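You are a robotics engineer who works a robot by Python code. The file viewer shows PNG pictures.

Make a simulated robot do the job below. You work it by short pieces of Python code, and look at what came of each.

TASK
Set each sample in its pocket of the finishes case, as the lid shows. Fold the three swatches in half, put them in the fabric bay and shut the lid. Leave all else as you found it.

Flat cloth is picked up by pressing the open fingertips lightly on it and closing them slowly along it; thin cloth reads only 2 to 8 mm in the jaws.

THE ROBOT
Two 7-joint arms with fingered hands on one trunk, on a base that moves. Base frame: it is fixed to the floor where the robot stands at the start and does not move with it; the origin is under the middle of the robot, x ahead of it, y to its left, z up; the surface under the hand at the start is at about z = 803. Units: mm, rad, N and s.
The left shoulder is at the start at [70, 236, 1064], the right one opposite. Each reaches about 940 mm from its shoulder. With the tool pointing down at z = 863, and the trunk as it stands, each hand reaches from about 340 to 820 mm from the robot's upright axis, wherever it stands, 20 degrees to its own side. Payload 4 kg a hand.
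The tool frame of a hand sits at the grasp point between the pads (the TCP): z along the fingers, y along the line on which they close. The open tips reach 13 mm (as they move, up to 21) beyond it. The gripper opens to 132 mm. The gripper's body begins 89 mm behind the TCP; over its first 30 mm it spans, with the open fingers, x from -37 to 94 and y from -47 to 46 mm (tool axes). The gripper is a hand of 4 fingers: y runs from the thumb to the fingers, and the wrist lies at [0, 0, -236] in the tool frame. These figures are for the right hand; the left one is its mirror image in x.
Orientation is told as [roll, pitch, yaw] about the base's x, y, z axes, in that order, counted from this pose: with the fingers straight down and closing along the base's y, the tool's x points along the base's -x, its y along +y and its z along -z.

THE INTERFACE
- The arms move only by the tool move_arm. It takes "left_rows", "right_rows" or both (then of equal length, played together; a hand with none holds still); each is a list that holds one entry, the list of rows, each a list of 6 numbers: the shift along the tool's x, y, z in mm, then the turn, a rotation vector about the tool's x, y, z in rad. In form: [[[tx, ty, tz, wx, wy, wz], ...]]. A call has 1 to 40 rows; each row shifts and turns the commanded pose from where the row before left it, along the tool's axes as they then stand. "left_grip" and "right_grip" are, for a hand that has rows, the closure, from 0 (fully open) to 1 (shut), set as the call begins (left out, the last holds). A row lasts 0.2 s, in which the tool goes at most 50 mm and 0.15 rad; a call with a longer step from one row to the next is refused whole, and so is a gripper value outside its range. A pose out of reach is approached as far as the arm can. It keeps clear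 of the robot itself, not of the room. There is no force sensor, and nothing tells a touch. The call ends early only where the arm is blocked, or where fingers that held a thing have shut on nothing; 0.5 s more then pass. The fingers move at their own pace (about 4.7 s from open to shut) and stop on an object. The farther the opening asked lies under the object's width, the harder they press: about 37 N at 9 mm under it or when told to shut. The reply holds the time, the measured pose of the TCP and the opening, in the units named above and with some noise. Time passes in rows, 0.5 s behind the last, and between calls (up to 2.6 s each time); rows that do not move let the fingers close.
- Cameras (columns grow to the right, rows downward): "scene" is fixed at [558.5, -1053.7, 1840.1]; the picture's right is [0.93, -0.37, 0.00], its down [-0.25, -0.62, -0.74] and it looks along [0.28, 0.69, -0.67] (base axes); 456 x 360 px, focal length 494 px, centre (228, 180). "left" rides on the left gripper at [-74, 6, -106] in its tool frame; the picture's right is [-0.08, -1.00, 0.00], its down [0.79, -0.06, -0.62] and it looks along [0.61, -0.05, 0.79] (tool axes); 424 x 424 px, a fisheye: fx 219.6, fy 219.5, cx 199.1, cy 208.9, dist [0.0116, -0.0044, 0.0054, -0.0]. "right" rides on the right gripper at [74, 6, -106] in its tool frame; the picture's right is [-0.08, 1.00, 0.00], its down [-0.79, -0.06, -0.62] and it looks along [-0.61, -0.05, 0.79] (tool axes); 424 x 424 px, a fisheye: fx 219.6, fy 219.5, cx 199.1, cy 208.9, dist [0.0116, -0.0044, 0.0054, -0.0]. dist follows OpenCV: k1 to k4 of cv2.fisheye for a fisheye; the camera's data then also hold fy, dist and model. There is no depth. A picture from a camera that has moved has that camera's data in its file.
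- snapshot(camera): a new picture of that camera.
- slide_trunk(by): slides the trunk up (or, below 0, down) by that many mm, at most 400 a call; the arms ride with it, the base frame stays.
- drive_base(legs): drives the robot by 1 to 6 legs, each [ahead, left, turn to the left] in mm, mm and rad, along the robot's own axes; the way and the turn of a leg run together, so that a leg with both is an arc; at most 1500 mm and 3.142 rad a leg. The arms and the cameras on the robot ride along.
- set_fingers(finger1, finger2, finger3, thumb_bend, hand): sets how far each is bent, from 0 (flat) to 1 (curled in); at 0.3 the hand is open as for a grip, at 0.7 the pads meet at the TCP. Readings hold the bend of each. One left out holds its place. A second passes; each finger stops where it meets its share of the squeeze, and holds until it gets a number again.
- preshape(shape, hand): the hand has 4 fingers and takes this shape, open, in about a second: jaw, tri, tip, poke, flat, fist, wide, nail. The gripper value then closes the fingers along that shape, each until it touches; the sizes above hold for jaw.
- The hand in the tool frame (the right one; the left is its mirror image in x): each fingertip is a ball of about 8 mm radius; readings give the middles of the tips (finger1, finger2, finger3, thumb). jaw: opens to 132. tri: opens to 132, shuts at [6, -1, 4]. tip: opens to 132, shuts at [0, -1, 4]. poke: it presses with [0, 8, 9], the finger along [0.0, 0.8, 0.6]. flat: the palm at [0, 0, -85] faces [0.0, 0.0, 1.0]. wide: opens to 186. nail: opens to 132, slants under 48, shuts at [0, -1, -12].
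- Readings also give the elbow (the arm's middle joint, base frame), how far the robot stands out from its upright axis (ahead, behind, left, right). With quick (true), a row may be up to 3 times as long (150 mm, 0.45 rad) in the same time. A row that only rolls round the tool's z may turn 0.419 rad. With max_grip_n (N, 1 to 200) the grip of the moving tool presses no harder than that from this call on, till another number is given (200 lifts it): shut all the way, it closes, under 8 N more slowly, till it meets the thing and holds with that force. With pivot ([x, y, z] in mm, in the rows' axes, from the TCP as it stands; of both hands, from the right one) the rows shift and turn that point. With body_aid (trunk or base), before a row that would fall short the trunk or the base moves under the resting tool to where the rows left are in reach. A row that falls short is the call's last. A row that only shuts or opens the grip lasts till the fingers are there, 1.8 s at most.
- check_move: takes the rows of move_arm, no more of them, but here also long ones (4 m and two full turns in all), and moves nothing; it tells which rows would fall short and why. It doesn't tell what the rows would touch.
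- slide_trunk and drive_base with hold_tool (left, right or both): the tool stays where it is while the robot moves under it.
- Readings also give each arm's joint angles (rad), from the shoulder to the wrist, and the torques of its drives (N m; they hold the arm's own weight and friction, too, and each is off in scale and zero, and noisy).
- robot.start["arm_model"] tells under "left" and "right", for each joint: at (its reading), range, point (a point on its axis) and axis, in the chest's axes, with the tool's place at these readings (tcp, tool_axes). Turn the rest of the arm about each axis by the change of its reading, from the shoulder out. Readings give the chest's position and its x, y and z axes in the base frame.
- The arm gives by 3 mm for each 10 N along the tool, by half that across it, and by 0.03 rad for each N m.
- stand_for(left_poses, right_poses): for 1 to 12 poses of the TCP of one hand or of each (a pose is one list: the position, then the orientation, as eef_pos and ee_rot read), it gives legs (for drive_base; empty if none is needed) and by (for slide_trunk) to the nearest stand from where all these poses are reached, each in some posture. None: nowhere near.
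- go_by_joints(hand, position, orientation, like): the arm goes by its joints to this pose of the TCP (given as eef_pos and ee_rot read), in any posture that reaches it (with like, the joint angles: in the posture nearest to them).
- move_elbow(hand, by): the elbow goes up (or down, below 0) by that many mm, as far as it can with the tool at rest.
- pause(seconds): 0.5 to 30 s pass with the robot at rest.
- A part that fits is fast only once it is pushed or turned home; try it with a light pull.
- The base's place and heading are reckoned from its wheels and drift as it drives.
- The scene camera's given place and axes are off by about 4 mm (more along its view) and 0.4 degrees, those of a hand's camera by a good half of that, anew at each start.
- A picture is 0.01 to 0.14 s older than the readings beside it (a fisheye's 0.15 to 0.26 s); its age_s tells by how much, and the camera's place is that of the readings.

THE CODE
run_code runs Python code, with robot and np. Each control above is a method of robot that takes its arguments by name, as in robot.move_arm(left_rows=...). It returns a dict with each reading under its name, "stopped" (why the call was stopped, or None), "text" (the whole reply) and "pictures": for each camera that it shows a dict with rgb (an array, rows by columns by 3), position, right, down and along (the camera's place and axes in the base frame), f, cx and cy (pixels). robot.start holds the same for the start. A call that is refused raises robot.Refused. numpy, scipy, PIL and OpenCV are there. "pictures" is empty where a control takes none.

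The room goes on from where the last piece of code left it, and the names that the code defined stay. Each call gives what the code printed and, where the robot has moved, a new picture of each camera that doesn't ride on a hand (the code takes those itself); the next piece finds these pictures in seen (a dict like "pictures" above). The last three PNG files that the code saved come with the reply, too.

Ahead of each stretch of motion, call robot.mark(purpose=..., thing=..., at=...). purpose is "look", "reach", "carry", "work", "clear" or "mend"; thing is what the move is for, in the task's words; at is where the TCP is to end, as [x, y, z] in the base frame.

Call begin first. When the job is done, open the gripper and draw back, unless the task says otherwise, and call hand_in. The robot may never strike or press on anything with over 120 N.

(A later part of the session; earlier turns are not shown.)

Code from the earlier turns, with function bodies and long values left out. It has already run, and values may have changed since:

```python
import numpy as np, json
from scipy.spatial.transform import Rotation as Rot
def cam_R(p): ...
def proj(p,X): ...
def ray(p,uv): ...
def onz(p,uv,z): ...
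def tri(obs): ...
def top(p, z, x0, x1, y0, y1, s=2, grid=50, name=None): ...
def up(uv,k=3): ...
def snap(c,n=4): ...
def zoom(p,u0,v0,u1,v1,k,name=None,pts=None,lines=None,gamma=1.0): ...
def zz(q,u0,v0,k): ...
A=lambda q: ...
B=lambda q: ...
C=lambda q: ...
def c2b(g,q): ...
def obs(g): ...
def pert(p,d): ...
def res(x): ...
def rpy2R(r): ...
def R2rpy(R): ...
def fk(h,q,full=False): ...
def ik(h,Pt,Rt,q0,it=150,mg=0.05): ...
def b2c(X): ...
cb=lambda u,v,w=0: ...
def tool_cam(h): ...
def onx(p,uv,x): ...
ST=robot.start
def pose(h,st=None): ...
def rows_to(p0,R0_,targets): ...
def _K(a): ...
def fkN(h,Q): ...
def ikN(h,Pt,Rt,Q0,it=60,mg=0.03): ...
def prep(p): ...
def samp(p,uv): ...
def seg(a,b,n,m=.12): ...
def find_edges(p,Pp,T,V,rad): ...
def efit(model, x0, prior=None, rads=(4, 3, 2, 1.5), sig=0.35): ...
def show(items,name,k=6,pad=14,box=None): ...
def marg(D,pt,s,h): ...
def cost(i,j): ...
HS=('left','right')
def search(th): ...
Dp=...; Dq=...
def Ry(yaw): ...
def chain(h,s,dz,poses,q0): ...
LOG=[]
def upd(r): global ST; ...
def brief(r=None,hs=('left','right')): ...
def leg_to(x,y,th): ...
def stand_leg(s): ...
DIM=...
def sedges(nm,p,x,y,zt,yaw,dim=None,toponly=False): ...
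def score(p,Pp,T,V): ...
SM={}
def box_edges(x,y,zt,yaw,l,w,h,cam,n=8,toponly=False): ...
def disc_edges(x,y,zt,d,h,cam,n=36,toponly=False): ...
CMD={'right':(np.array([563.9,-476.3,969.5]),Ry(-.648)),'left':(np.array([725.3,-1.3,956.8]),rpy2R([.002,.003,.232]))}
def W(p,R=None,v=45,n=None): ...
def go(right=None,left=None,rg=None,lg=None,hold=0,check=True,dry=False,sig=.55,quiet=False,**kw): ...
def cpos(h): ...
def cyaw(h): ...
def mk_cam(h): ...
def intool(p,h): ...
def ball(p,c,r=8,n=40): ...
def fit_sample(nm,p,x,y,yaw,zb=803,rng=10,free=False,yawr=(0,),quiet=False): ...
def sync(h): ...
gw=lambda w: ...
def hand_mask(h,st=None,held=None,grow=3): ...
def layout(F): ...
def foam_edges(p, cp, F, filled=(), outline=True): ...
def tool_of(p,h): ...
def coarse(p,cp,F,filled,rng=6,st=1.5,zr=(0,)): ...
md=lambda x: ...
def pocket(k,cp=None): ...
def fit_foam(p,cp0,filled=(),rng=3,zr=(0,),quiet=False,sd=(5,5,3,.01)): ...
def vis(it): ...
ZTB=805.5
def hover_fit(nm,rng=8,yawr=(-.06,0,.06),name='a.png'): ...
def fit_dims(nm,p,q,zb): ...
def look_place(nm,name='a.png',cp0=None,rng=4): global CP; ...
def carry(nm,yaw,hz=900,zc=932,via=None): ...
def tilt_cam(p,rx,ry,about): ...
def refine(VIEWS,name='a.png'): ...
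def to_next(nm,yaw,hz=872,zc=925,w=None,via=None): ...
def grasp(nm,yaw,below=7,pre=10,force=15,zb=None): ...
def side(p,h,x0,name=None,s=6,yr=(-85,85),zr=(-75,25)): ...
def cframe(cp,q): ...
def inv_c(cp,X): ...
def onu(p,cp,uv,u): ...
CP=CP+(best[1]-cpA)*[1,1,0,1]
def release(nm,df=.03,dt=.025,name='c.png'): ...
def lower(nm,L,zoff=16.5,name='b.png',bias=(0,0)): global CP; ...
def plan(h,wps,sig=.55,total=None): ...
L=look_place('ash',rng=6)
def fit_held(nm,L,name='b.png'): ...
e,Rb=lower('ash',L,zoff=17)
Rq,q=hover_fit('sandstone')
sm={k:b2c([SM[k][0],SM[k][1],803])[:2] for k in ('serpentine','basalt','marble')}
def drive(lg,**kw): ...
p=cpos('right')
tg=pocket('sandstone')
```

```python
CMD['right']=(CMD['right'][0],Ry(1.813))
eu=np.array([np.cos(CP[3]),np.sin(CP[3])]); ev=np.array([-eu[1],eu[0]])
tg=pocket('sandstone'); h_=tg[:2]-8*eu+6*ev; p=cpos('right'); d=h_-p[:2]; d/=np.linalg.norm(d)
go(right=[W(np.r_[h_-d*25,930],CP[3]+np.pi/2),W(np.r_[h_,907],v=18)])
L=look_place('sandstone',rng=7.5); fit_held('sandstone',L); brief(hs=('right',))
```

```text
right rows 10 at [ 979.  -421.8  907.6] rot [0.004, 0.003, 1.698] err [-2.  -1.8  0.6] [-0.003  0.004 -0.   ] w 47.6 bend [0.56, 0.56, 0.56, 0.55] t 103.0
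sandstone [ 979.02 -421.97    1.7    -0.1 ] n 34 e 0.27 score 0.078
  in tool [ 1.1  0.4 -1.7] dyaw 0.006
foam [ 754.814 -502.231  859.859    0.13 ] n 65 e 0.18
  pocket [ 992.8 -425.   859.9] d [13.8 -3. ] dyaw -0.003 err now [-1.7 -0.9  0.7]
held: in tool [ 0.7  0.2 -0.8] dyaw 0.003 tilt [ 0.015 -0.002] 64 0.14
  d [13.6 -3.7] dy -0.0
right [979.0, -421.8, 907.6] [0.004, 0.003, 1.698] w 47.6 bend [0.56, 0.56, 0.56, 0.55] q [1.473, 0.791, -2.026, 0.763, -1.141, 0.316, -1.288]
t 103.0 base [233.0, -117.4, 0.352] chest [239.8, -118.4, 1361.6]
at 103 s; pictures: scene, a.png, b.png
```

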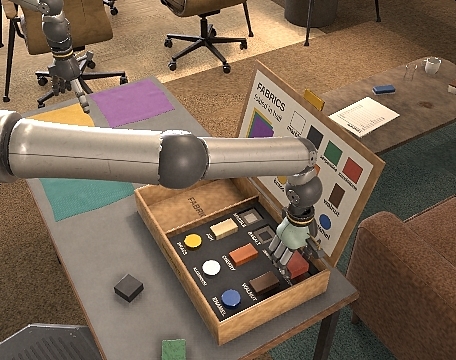

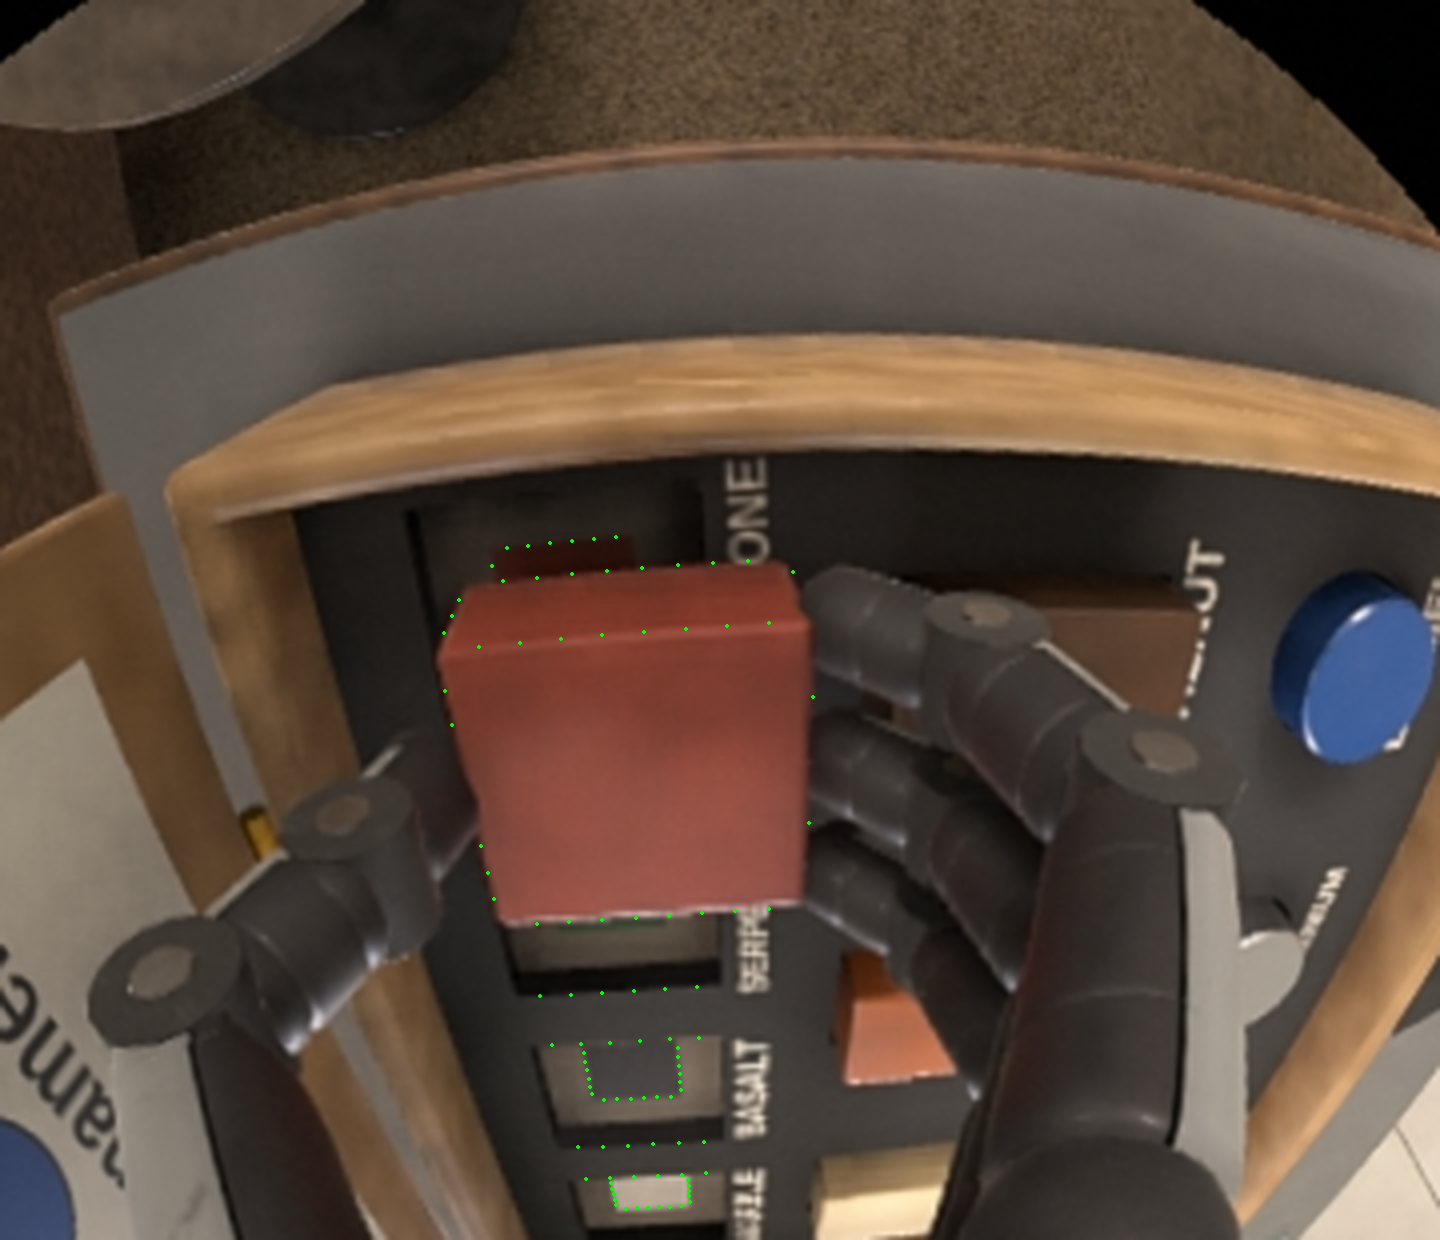

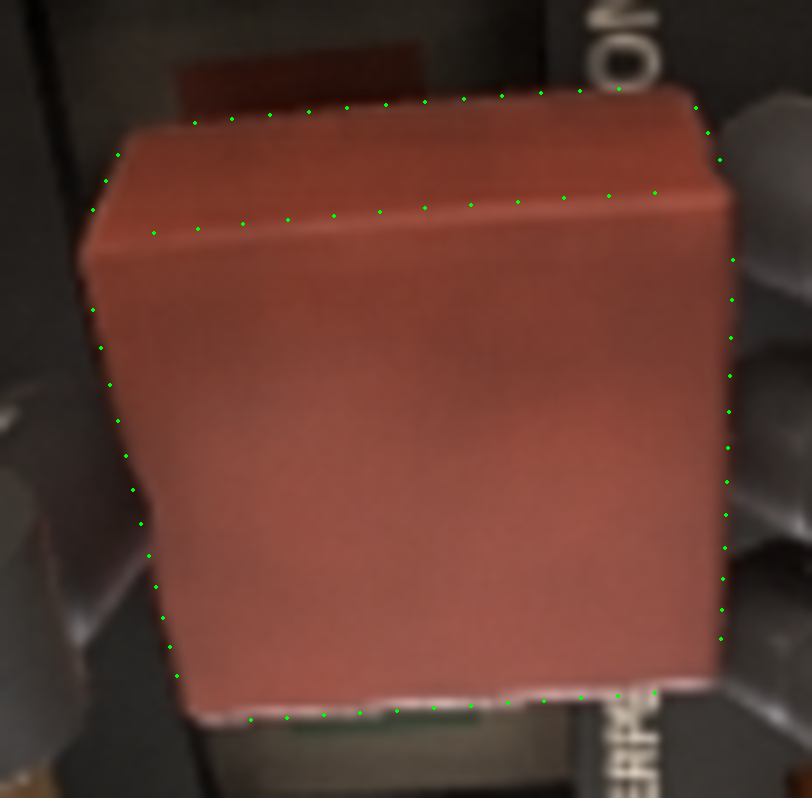

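```python
L['d']=np.array([13.65,-3.4])
e,Rb=lower('sandstone',L,zoff=17.5,bias=-.6*eu); print(ST['right_joint torques'],LOG[-2]['right_joint torques'])
```

```text
right rows 5 at [ 992.8 -425.8  877.6] rot [0.004, 0.003, 1.698] err [-1.  -2.2  0.2] [-0.003  0.004 -0.   ] w 47.6 bend [0.56, 0.56, 0.56, 0.55] t 104.4
  off target [ 0.3 -0.9] z 877.7 cmd 877.4 rim at 883.1
[24.47, 1.75, 4.22, -3.27, 0.09, 0.33, 0.09] [22.89, 1.8, 5.74, -2.69, -0.19, -0.03, 0.04]
at 104 s; pictures: scene, b.png
```

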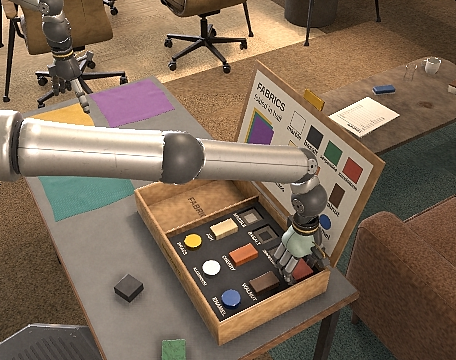

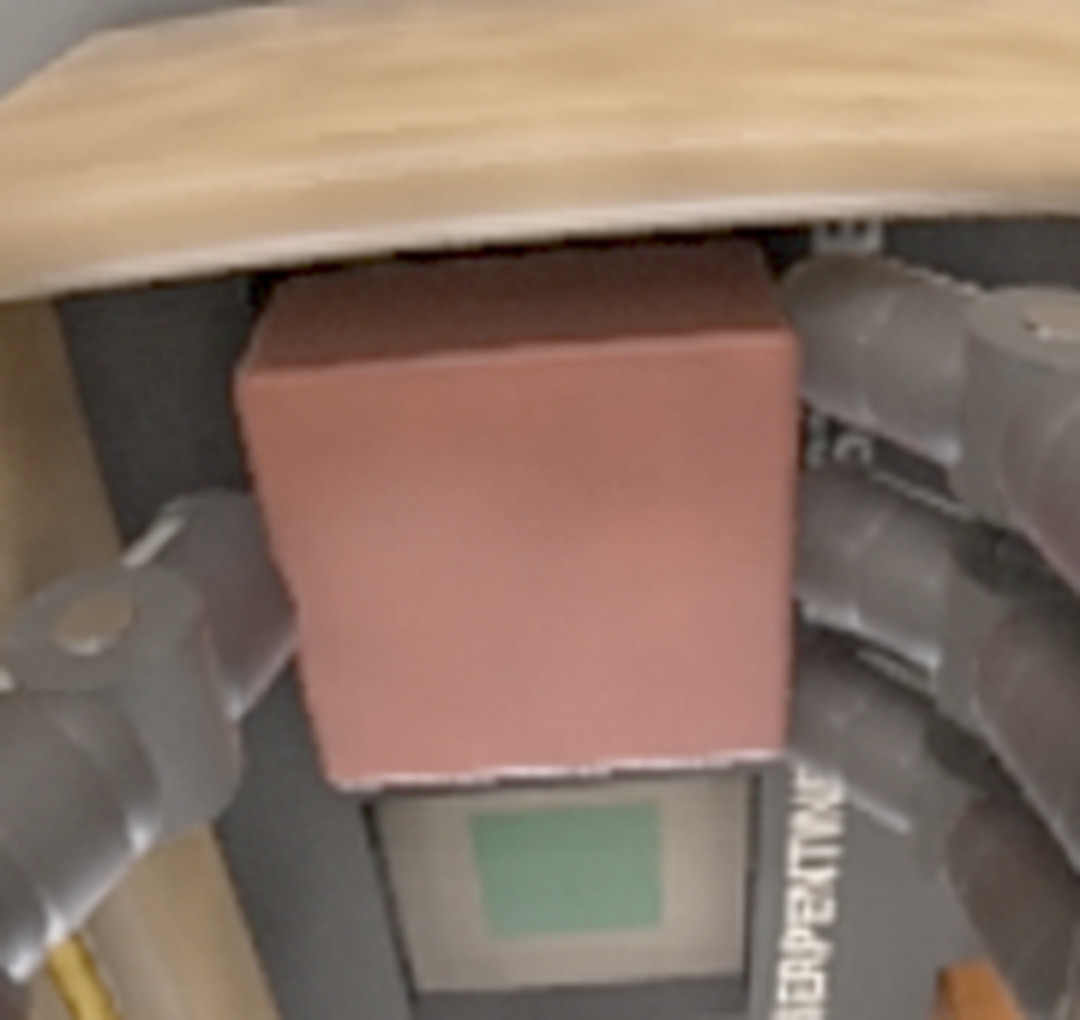

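```python
release('sandstone',df=.035,dt=.0)
def lift_out(dz=34):
    p=cpos('right'); go(right=[W(p+np.r_[-1*eu*0,dz],v=16)],quiet=True)
```

```text
released 61.0 [0.52, 0.53, 0.53, 0.55] [[22.8, 37.0, 4.9], [-0.1, 36.8, 5.0], [-22.5, 36.8, 4.1], [-0.4, -33.9, 2.3]] hand moved [-0.8 -1.8  0.7]
at 106 s; pictures: scene, c.png
```

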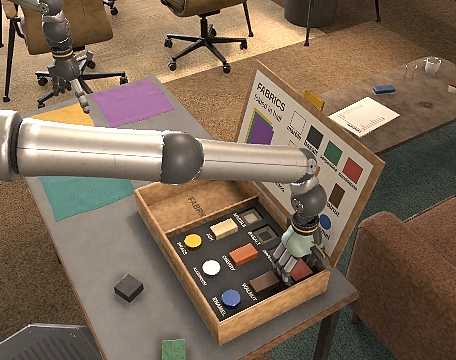

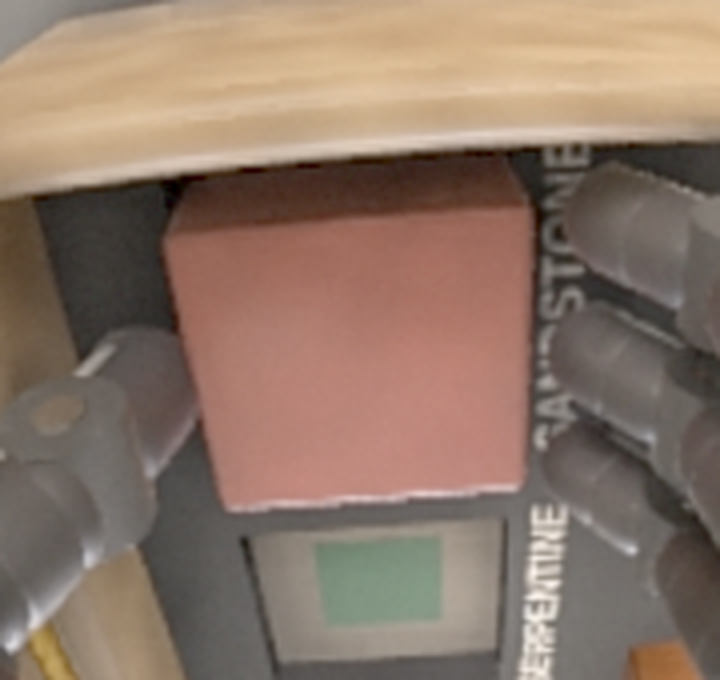

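```python
def to_next2(nm,yaw,hz=877,zc=925):
    p=cpos('right'); t=SM[nm]; robot.mark(purpose='reach',thing=nm+' sample',at=[t[0],t[1],828])
    d=t[:2]-p[:2]; d/=np.linalg.norm(d)
    return go(right=[W(p+[0,0,26],v=16),W(np.r_[p[:2]+d*25,zc+4],v=35),W(np.r_[t[:2]-d*15,zc],yaw),W((t[0],t[1],hz),v=35)])
def carry_rear(nm,yaw=None):
    p=cpos('right'); tg=pocket(nm); robot.mark(purpose='carry',thing=nm+' sample',at=[tg[0],tg[1],877])
    h_=tg[:2]-6*eu; d=h_-p[:2]; d/=np.linalg.norm(d)
    return go(right=[W(p+[0,0,28],v=24),W(np.r_[p[:2]+d*18,938]),W(np.r_[h_-d*25,930],CP[3]+np.pi/2),W(np.r_[h_,906],v=18)])
SM['serpentine']=np.array([649,-488,-.3+np.pi/2])
to_next2('serpentine',SM['serpentine'][2])
Rq,q=hover_fit('serpentine',name='c.png')
if np.hypot(*(q[:2]-[649,-488]))<8:
    grasp('serpentine',q[2],below=6.5,pre=12)
    carry_rear('serpentine')
    L=look_place('serpentine',rng=6); fit_held('serpentine',L)
```

```text
right rows 13 at [ 647.3 -488.9  878.8] rot [0.003, 0.007, 1.267] err [-1.7 -0.9  1.8] [-0.006  0.005 -0.004] w 61.2 bend [0.52, 0.52, 0.52, 0.55] t 109.2
serpentine [ 651.89 -490.01    1.27   -1.95] n 46 e 0.4 score 0.078
serpentine [ 651.68 -490.58    1.28   -0.01] n 46 e 0.49 score 0.08
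right rows 5 at [ 650.5 -490.8  828.6] rot [0.003, 0.0, 1.278] err [-1.9 -1.   1.8] [0.001 0.003 0.001] w 61.2 bend [0.51, 0.51, 0.51, 0.52] t 110.5
right rows 1 at [ 650.  -491.   828.8] rot [0.003, 0.0, 1.278] err [-2.4 -1.2  2. ] [0.001 0.003 0.001] w 47.2 bend [0.56, 0.56, 0.56, 0.56] t 112.6
[[23.2, 31.3, 4.8], [-0.4, 30.0, 5.4], [-24.1, 31.2, 4.6], [-0.3, -32.4, 2.1]]
right rows 14 at [ 976. -352.  906.] rot [0.0, 0.003, 1.696] err [-1.2 -0.6  0. ] [-0.003 -0.    -0.005] w 47.2 bend [0.56, 0.56, 0.56, 0.56] t 116.0
serpentine [ 975.87 -354.61    1.69   -0.36] n 33 e 0.34 score 0.071
  in tool [ 3.2  0.7 -1.4] dyaw -0.008
foam [ 754.929 -502.597  858.478    0.129] n 51 e 0.13
  pocket [ 983.3 -351.1  858.5] d [7.4 3.5] dyaw 0.01 err now [-1. -0. -0.]
held: in tool [2.6 0.2 0. ] dyaw -0.007 tilt [ 0.02  -0.005] 65 0.22
  d [6.9 2.4] dy 0.01
at 116 s; pictures: scene, c.png, a.png, b.png
```

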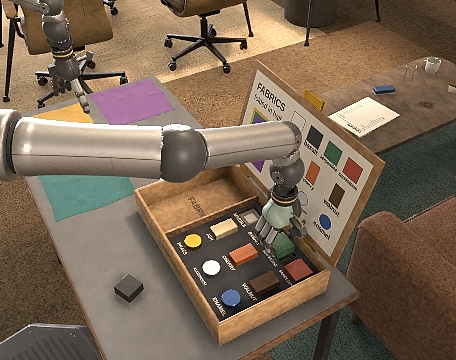

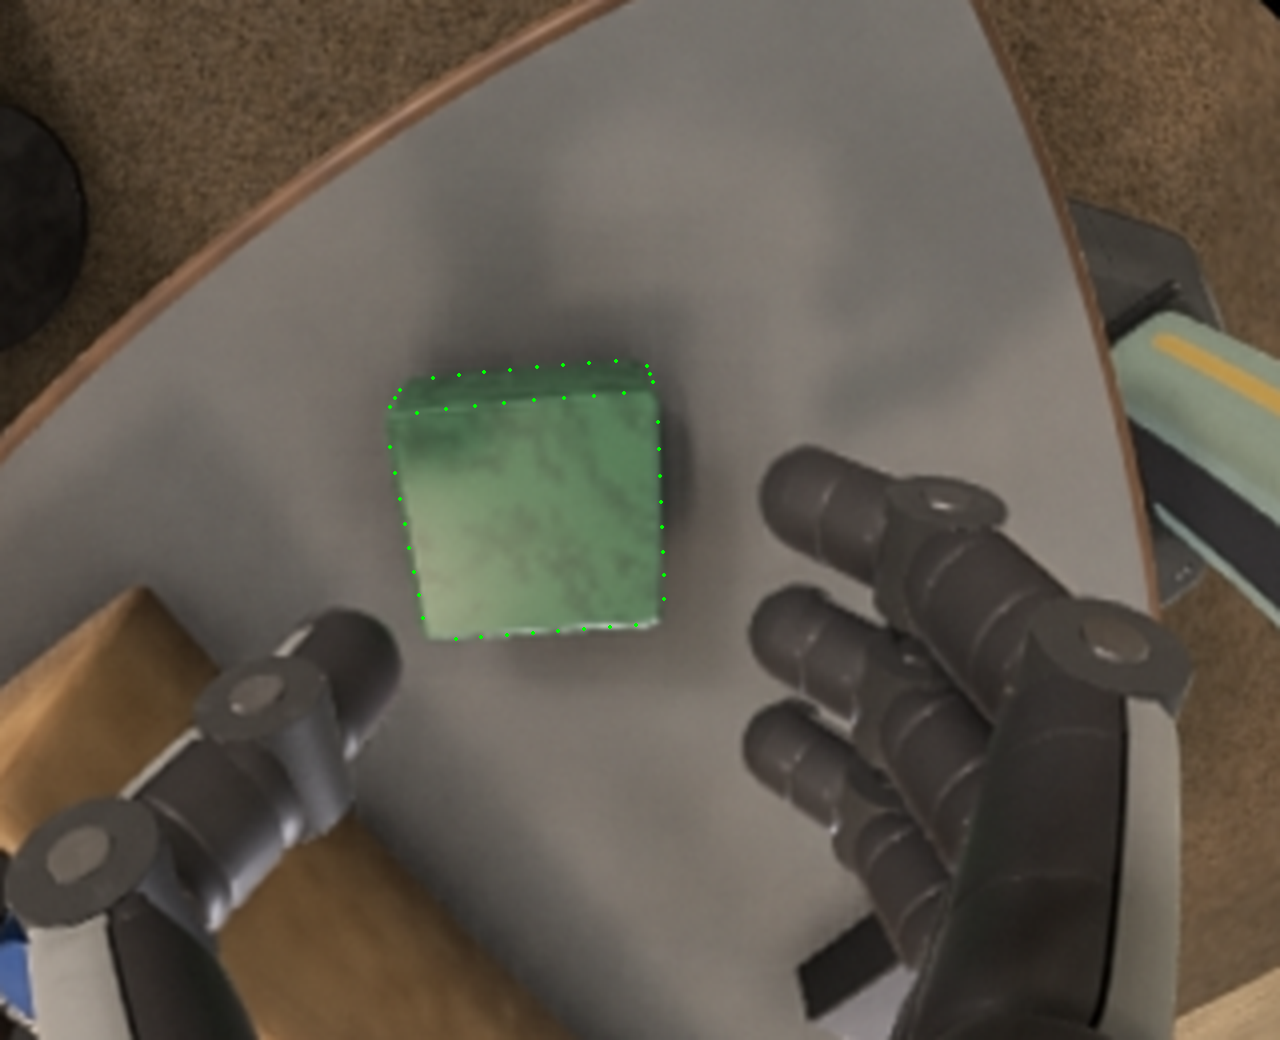

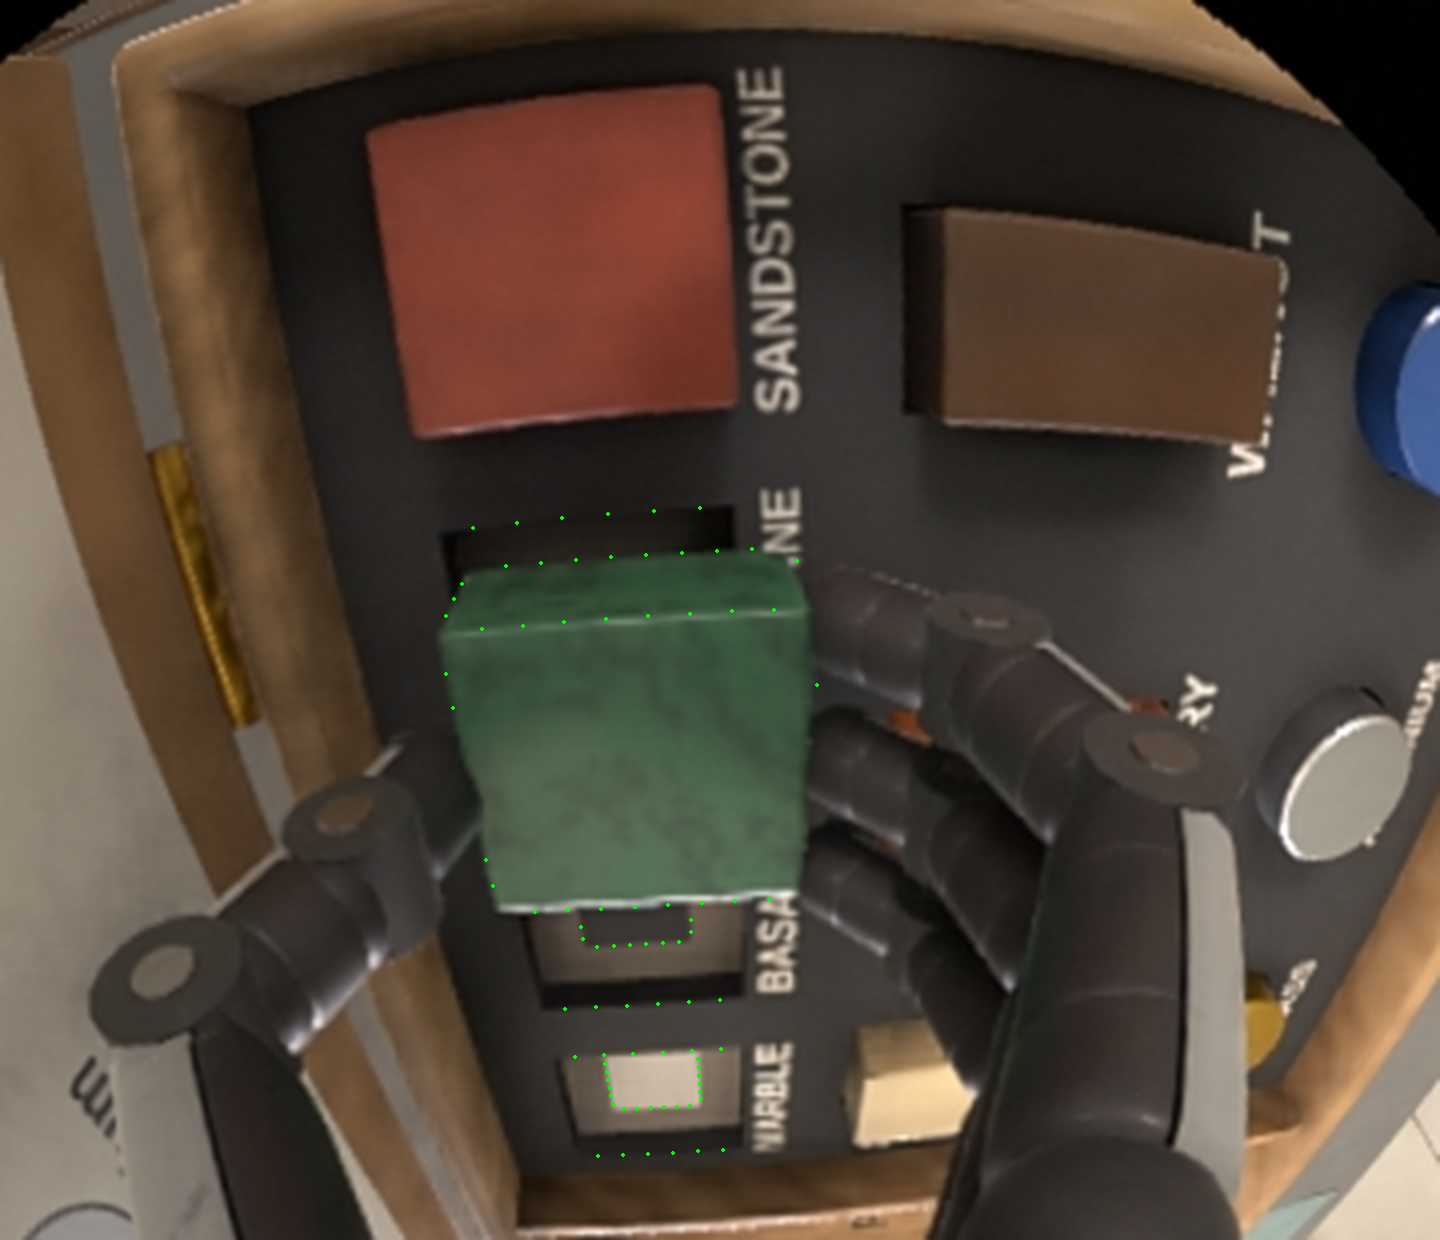

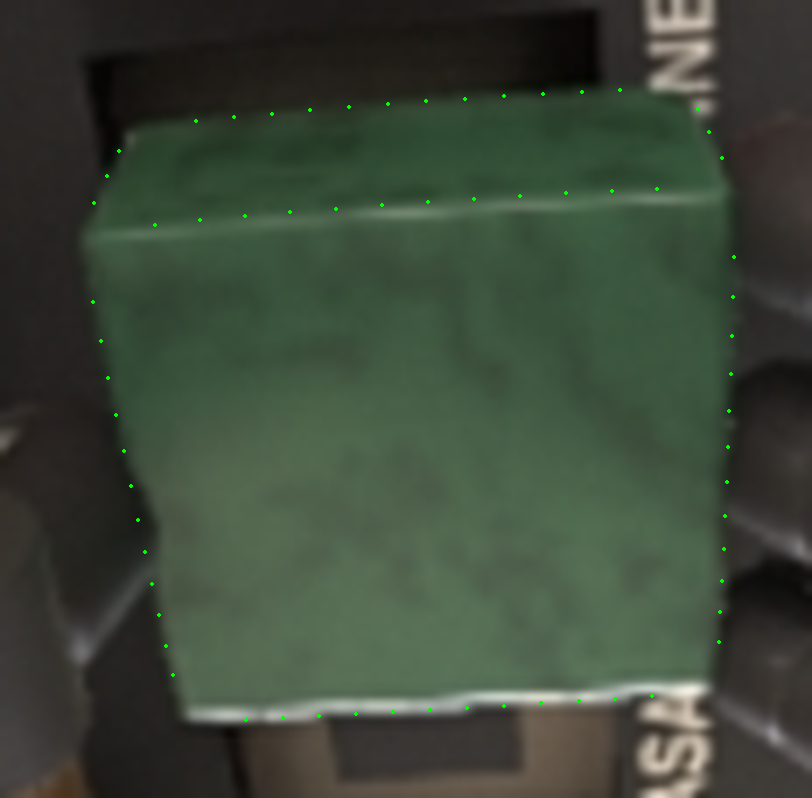

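```python
L['d']=np.array([7.0,2.3]); L['top']=L['top']-[0,0,1]
e,Rb=lower('serpentine',L,zoff=17.5,bias=-.6*eu+.4*ev,name='b.png')
if e<1.2:
    release('serpentine',df=.035,dt=.005)
    SM['basalt']=np.array([600,-285,.56+np.pi/2])
    to_next2('basalt',SM['basalt'][2])
    Rq,q=hover_fit('basalt',name='a.png')
```

```text
right rows 5 at [ 982.4 -350.2  876.4] rot [0.0, 0.003, 1.705] err [-1.  -1.4  0.4] [-0.003 -0.    -0.005] w 47.2 bend [0.56, 0.56, 0.56, 0.56] t 117.2
  off target [-0.4 -0.3] z 876.5 cmd 876.0 rim at 883.5
released 60.2 [0.53, 0.53, 0.52, 0.55] [[22.9, 37.4, 5.4], [-0.4, 36.8, 5.0], [-22.7, 38.2, 4.7], [0.5, -35.0, 4.2]] hand moved [-1.9 -1.3  0.8]
right rows 14 at [ 597.6 -285.3  878.4] rot [0.005, 0.005, 2.126] err [-2.4 -0.3  1.4] [-0.007  0.002 -0.005] w 61.2 bend [0.52, 0.52, 0.52, 0.55] t 121.7
basalt [ 595.25 -281.13    2.13   -5.42] n 46 e 0.18 score 0.097
basalt [ 596.61 -282.26    2.13   -0.02] n 39 e 0.27 score 0.069
at 122 s; pictures: scene, b.png, c.png, a.png
```

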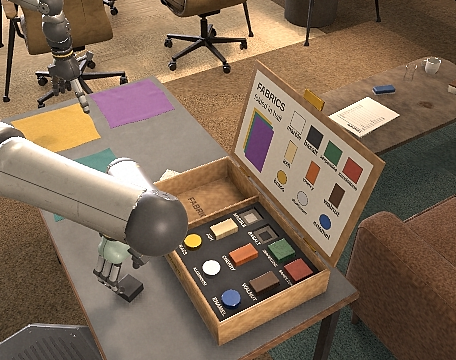

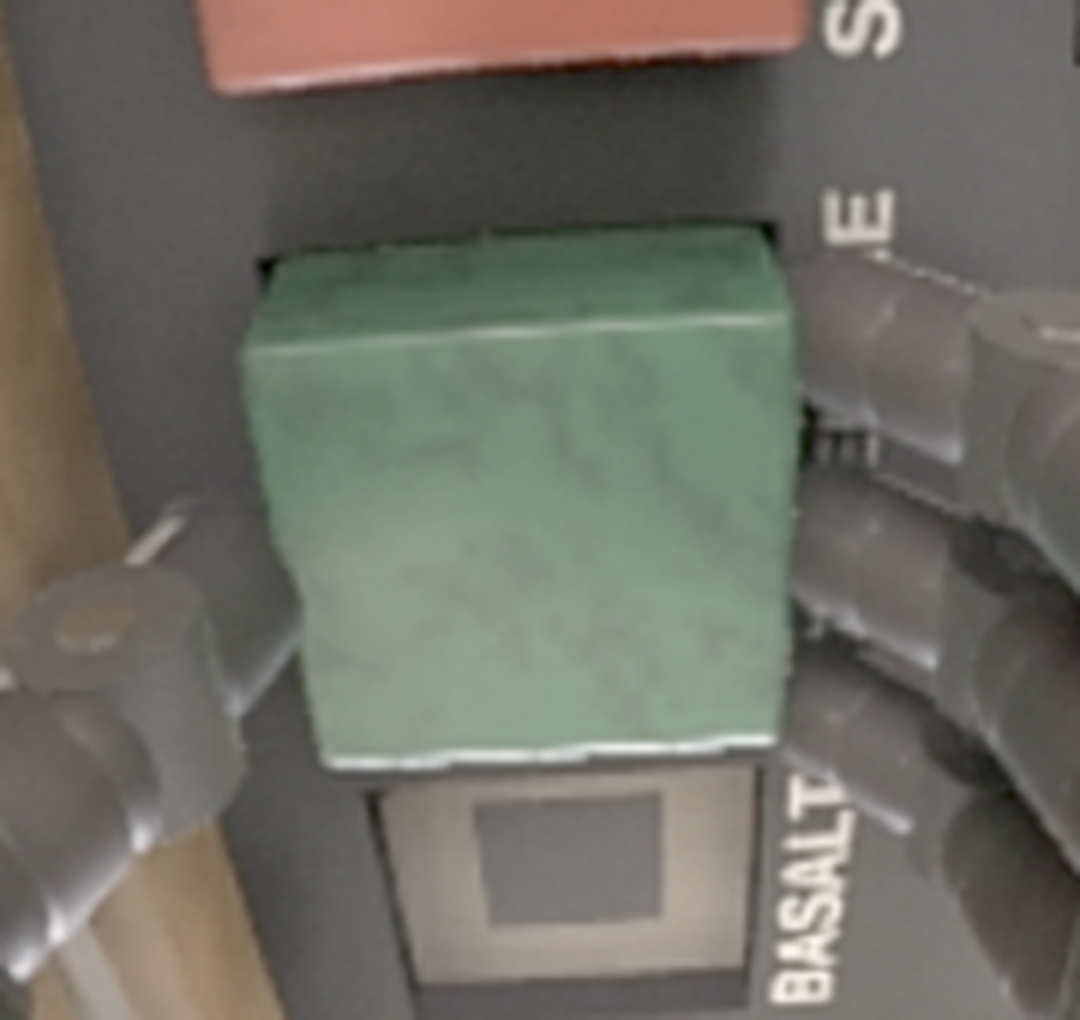

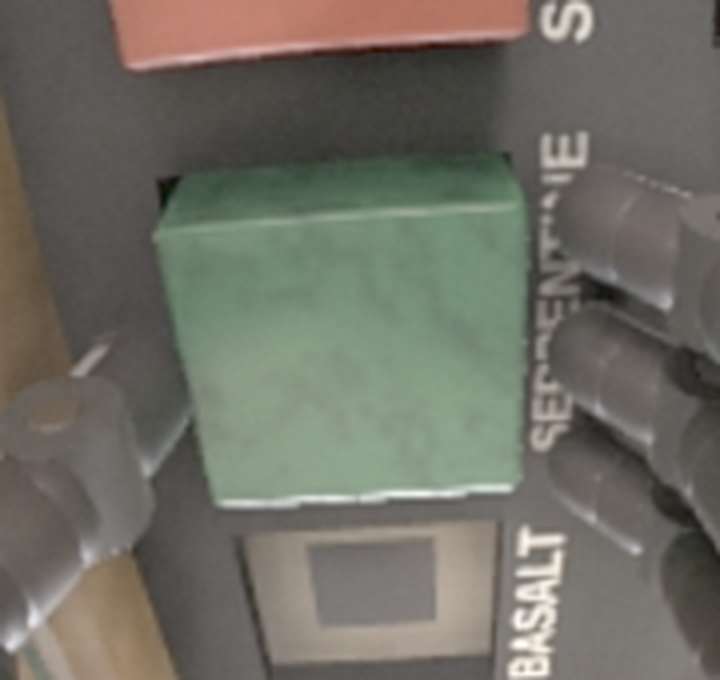

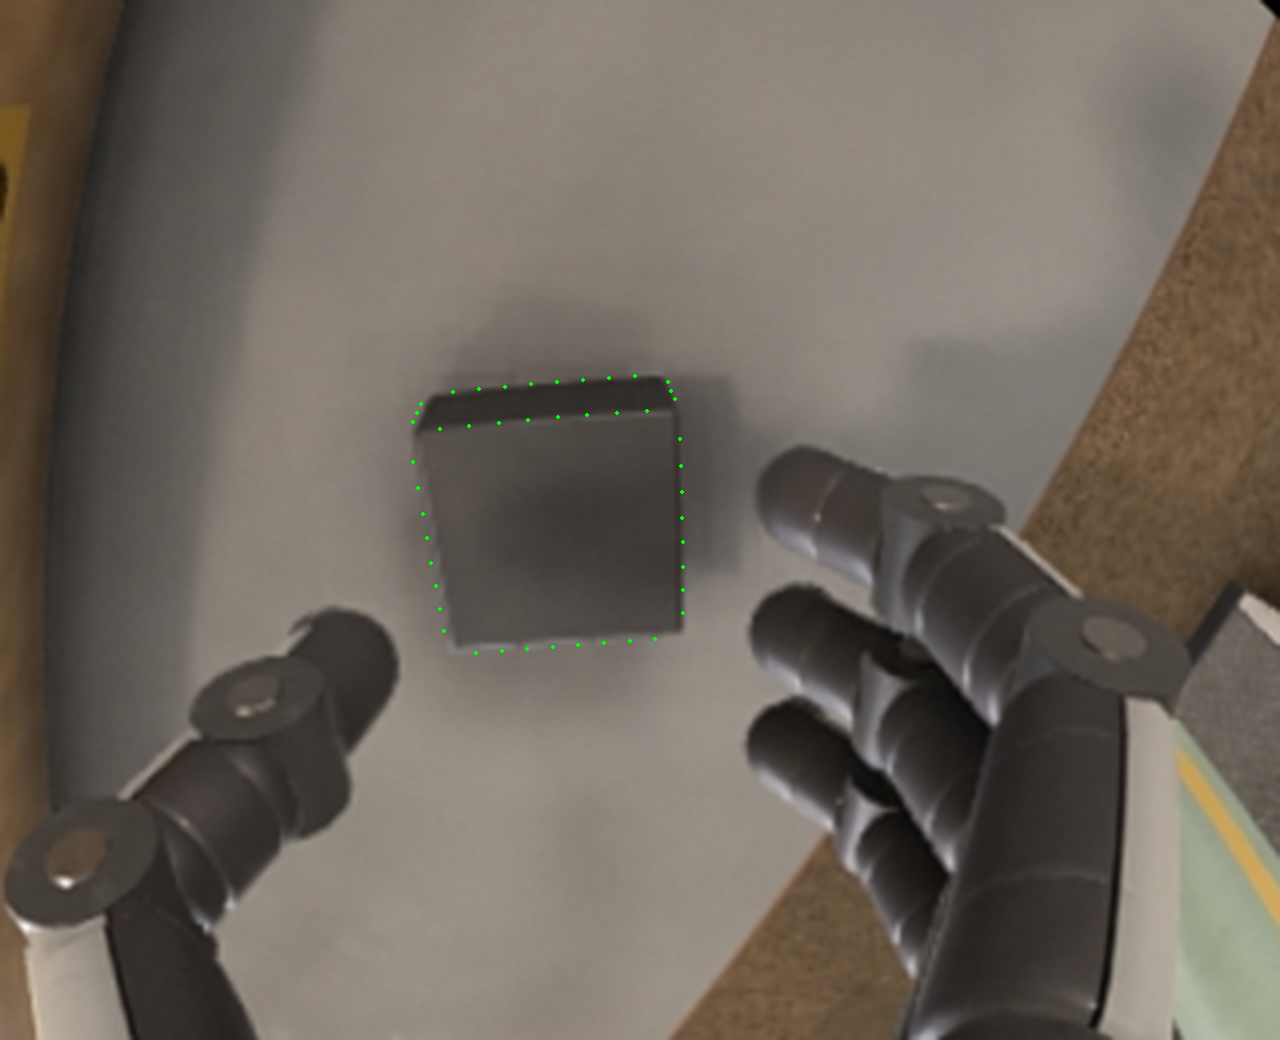

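```python
SM['basalt']=np.array([596.0,-281.9,2.13])
grasp('basalt',2.13,below=6.5,pre=12,zb=803)
carry_rear('basalt')
L=look_place('basalt',rng=6); fit_held('basalt',L)
```

```text
right rows 5 at [ 594.7 -282.3  825.5] rot [0.005, 0.005, 2.126] err [-2.4 -0.8  0.9] [-0.007  0.002 -0.004] w 61.4 bend [0.51, 0.51, 0.51, 0.52] t 123.1
right rows 1 at [ 595.  -282.2  825.5] rot [0.005, 0.005, 2.126] err [-2.1 -0.7  0.9] [-0.007  0.002 -0.004] w 47.6 bend [0.57, 0.57, 0.57, 0.54] t 124.7
[[23.6, 28.9, 5.6], [-0.2, 29.0, 5.0], [-23.1, 28.5, 5.0], [0.3, -34.9, 2.1]]
right rows 14 at [ 966.7 -278.1  905.8] rot [0.0, 0.0, 1.7] err [-1.  -0.6 -0.2] [ 0.  0. -0.] w 47.6 bend [0.57, 0.57, 0.57, 0.54] t 128.0
basalt [ 970.11 -278.91    1.71   -0.95] n 30 e 0.15 score 0.06
  in tool [ 2.  -2.6 -0.8] dyaw 0.01
foam [ 756.7   -502.604  858.171    0.134] n 20 e 0.12
  pocket [ 974.4 -275.7  858.2] d [4.3 3.2] dyaw -0.006 err now [-0.4  0.2 -0.2]
held: in tool [ 1.9 -1.9 -0.5] dyaw -0.003 tilt [ 0.011 -0.026] 61 0.21
  d [4.3 2.9] dy 0.006
at 128 s; pictures: scene, a.png, b.png
```

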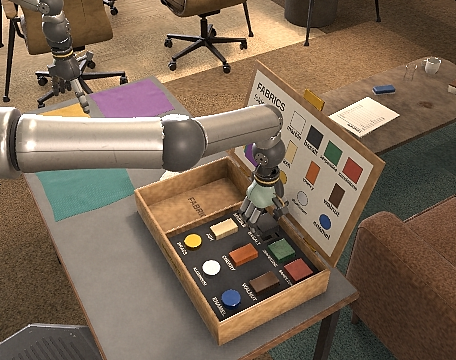

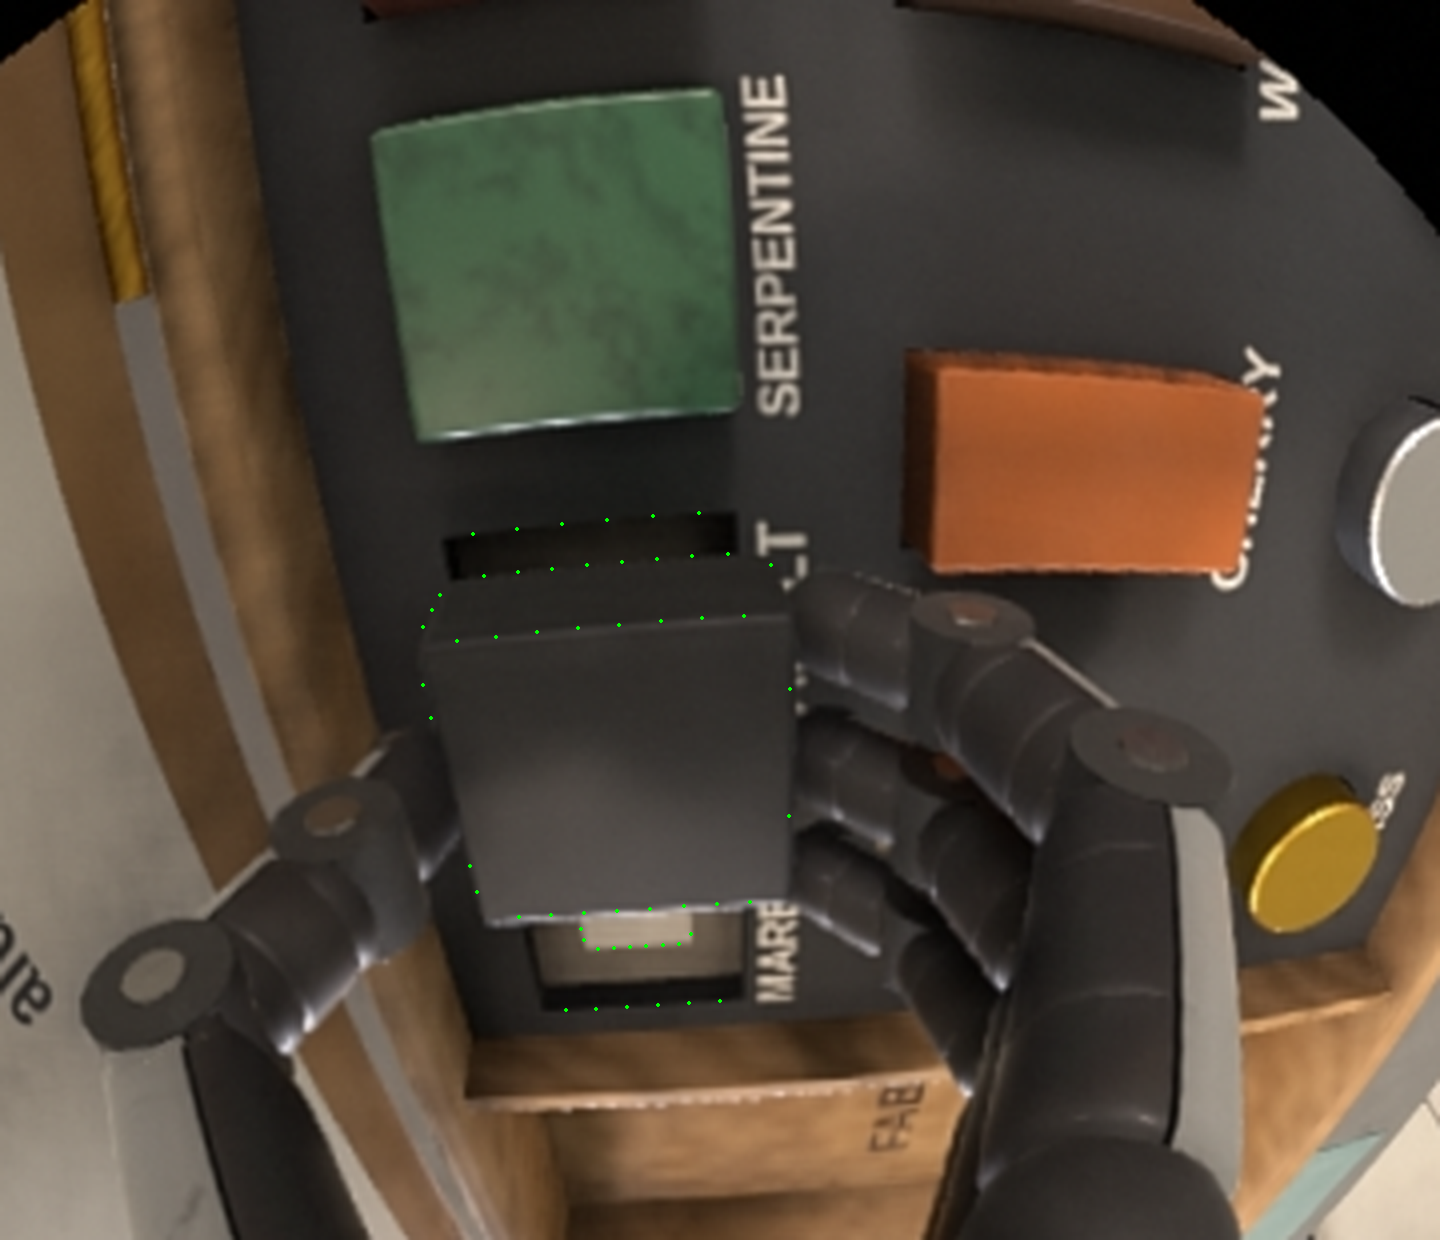

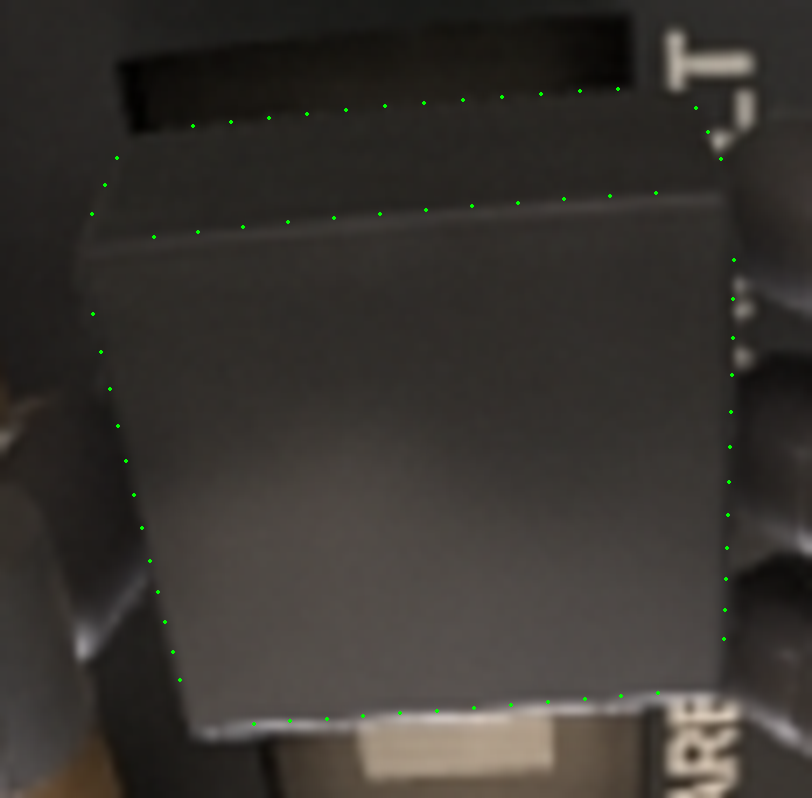

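```python
L['d']=np.array([4.3,2.6]); L['dy']=0.002
e,Rb=lower('basalt',L,zoff=17.5,bias=-.3*eu+.4*ev,name='b.png')
if e<1.2:
    release('basalt',df=.035,dt=.002)
    p=cpos('right'); t=np.array([812.5,67.5]); SM['marble']=np.array([t[0],t[1],.77-np.pi/2]); robot.mark(purpose='reach',thing='marble sample',at=[t[0],t[1],828])
    y0=cyaw('right'); y1=SM['marble'][2]
    # draw back from the lid first, so that the camera has room while the hand turns
    go(right=[W(p+[0,0,26],v=16),W(np.r_[p[:2]-45*eu+15*ev,932],y0-.22,v=35),W(np.r_[t+[0,-10],926],y1+.1),W((t[0]-1,t[1]+5,903),y1,v=25)])
    Rq,q=hover_fit('marble',name='a.png')
```

```text
right rows 5 at [ 970.4 -275.6  875.8] rot [-0.003, 0.002, 1.698] err [-1.2 -1.1  0.1] [-0.002 -0.003 -0.004] w 47.6 bend [0.57, 0.57, 0.57, 0.54] t 129.5
  off target [-0.8 -0.2] z 875.9 cmd 875.7 rim at 881.7
released 62.2 [0.53, 0.53, 0.53, 0.53] [[22.6, 36.3, 5.8], [0.2, 35.8, 5.1], [-22.9, 35.7, 5.7], [-0.5, -37.4, 3.7]] hand moved [-2.1 -0.9  0.8]
right rows 21 at [810.3  71.9 902.8] rot [-0.005, 0.0, -0.801] err [-1.2 -0.6 -0.2] [-0.003  0.004 -0.   ] w 62.6 bend [0.53, 0.53, 0.53, 0.53] t 136.2
marble [812.72  69.01  -0.79   3.47] n 43 e 0.24 score 0.118
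marble [813.29  67.72  -0.8    0.03] n 46 e 0.47 score 0.11
at 136 s; pictures: scene, b.png, c.png, a.png
```

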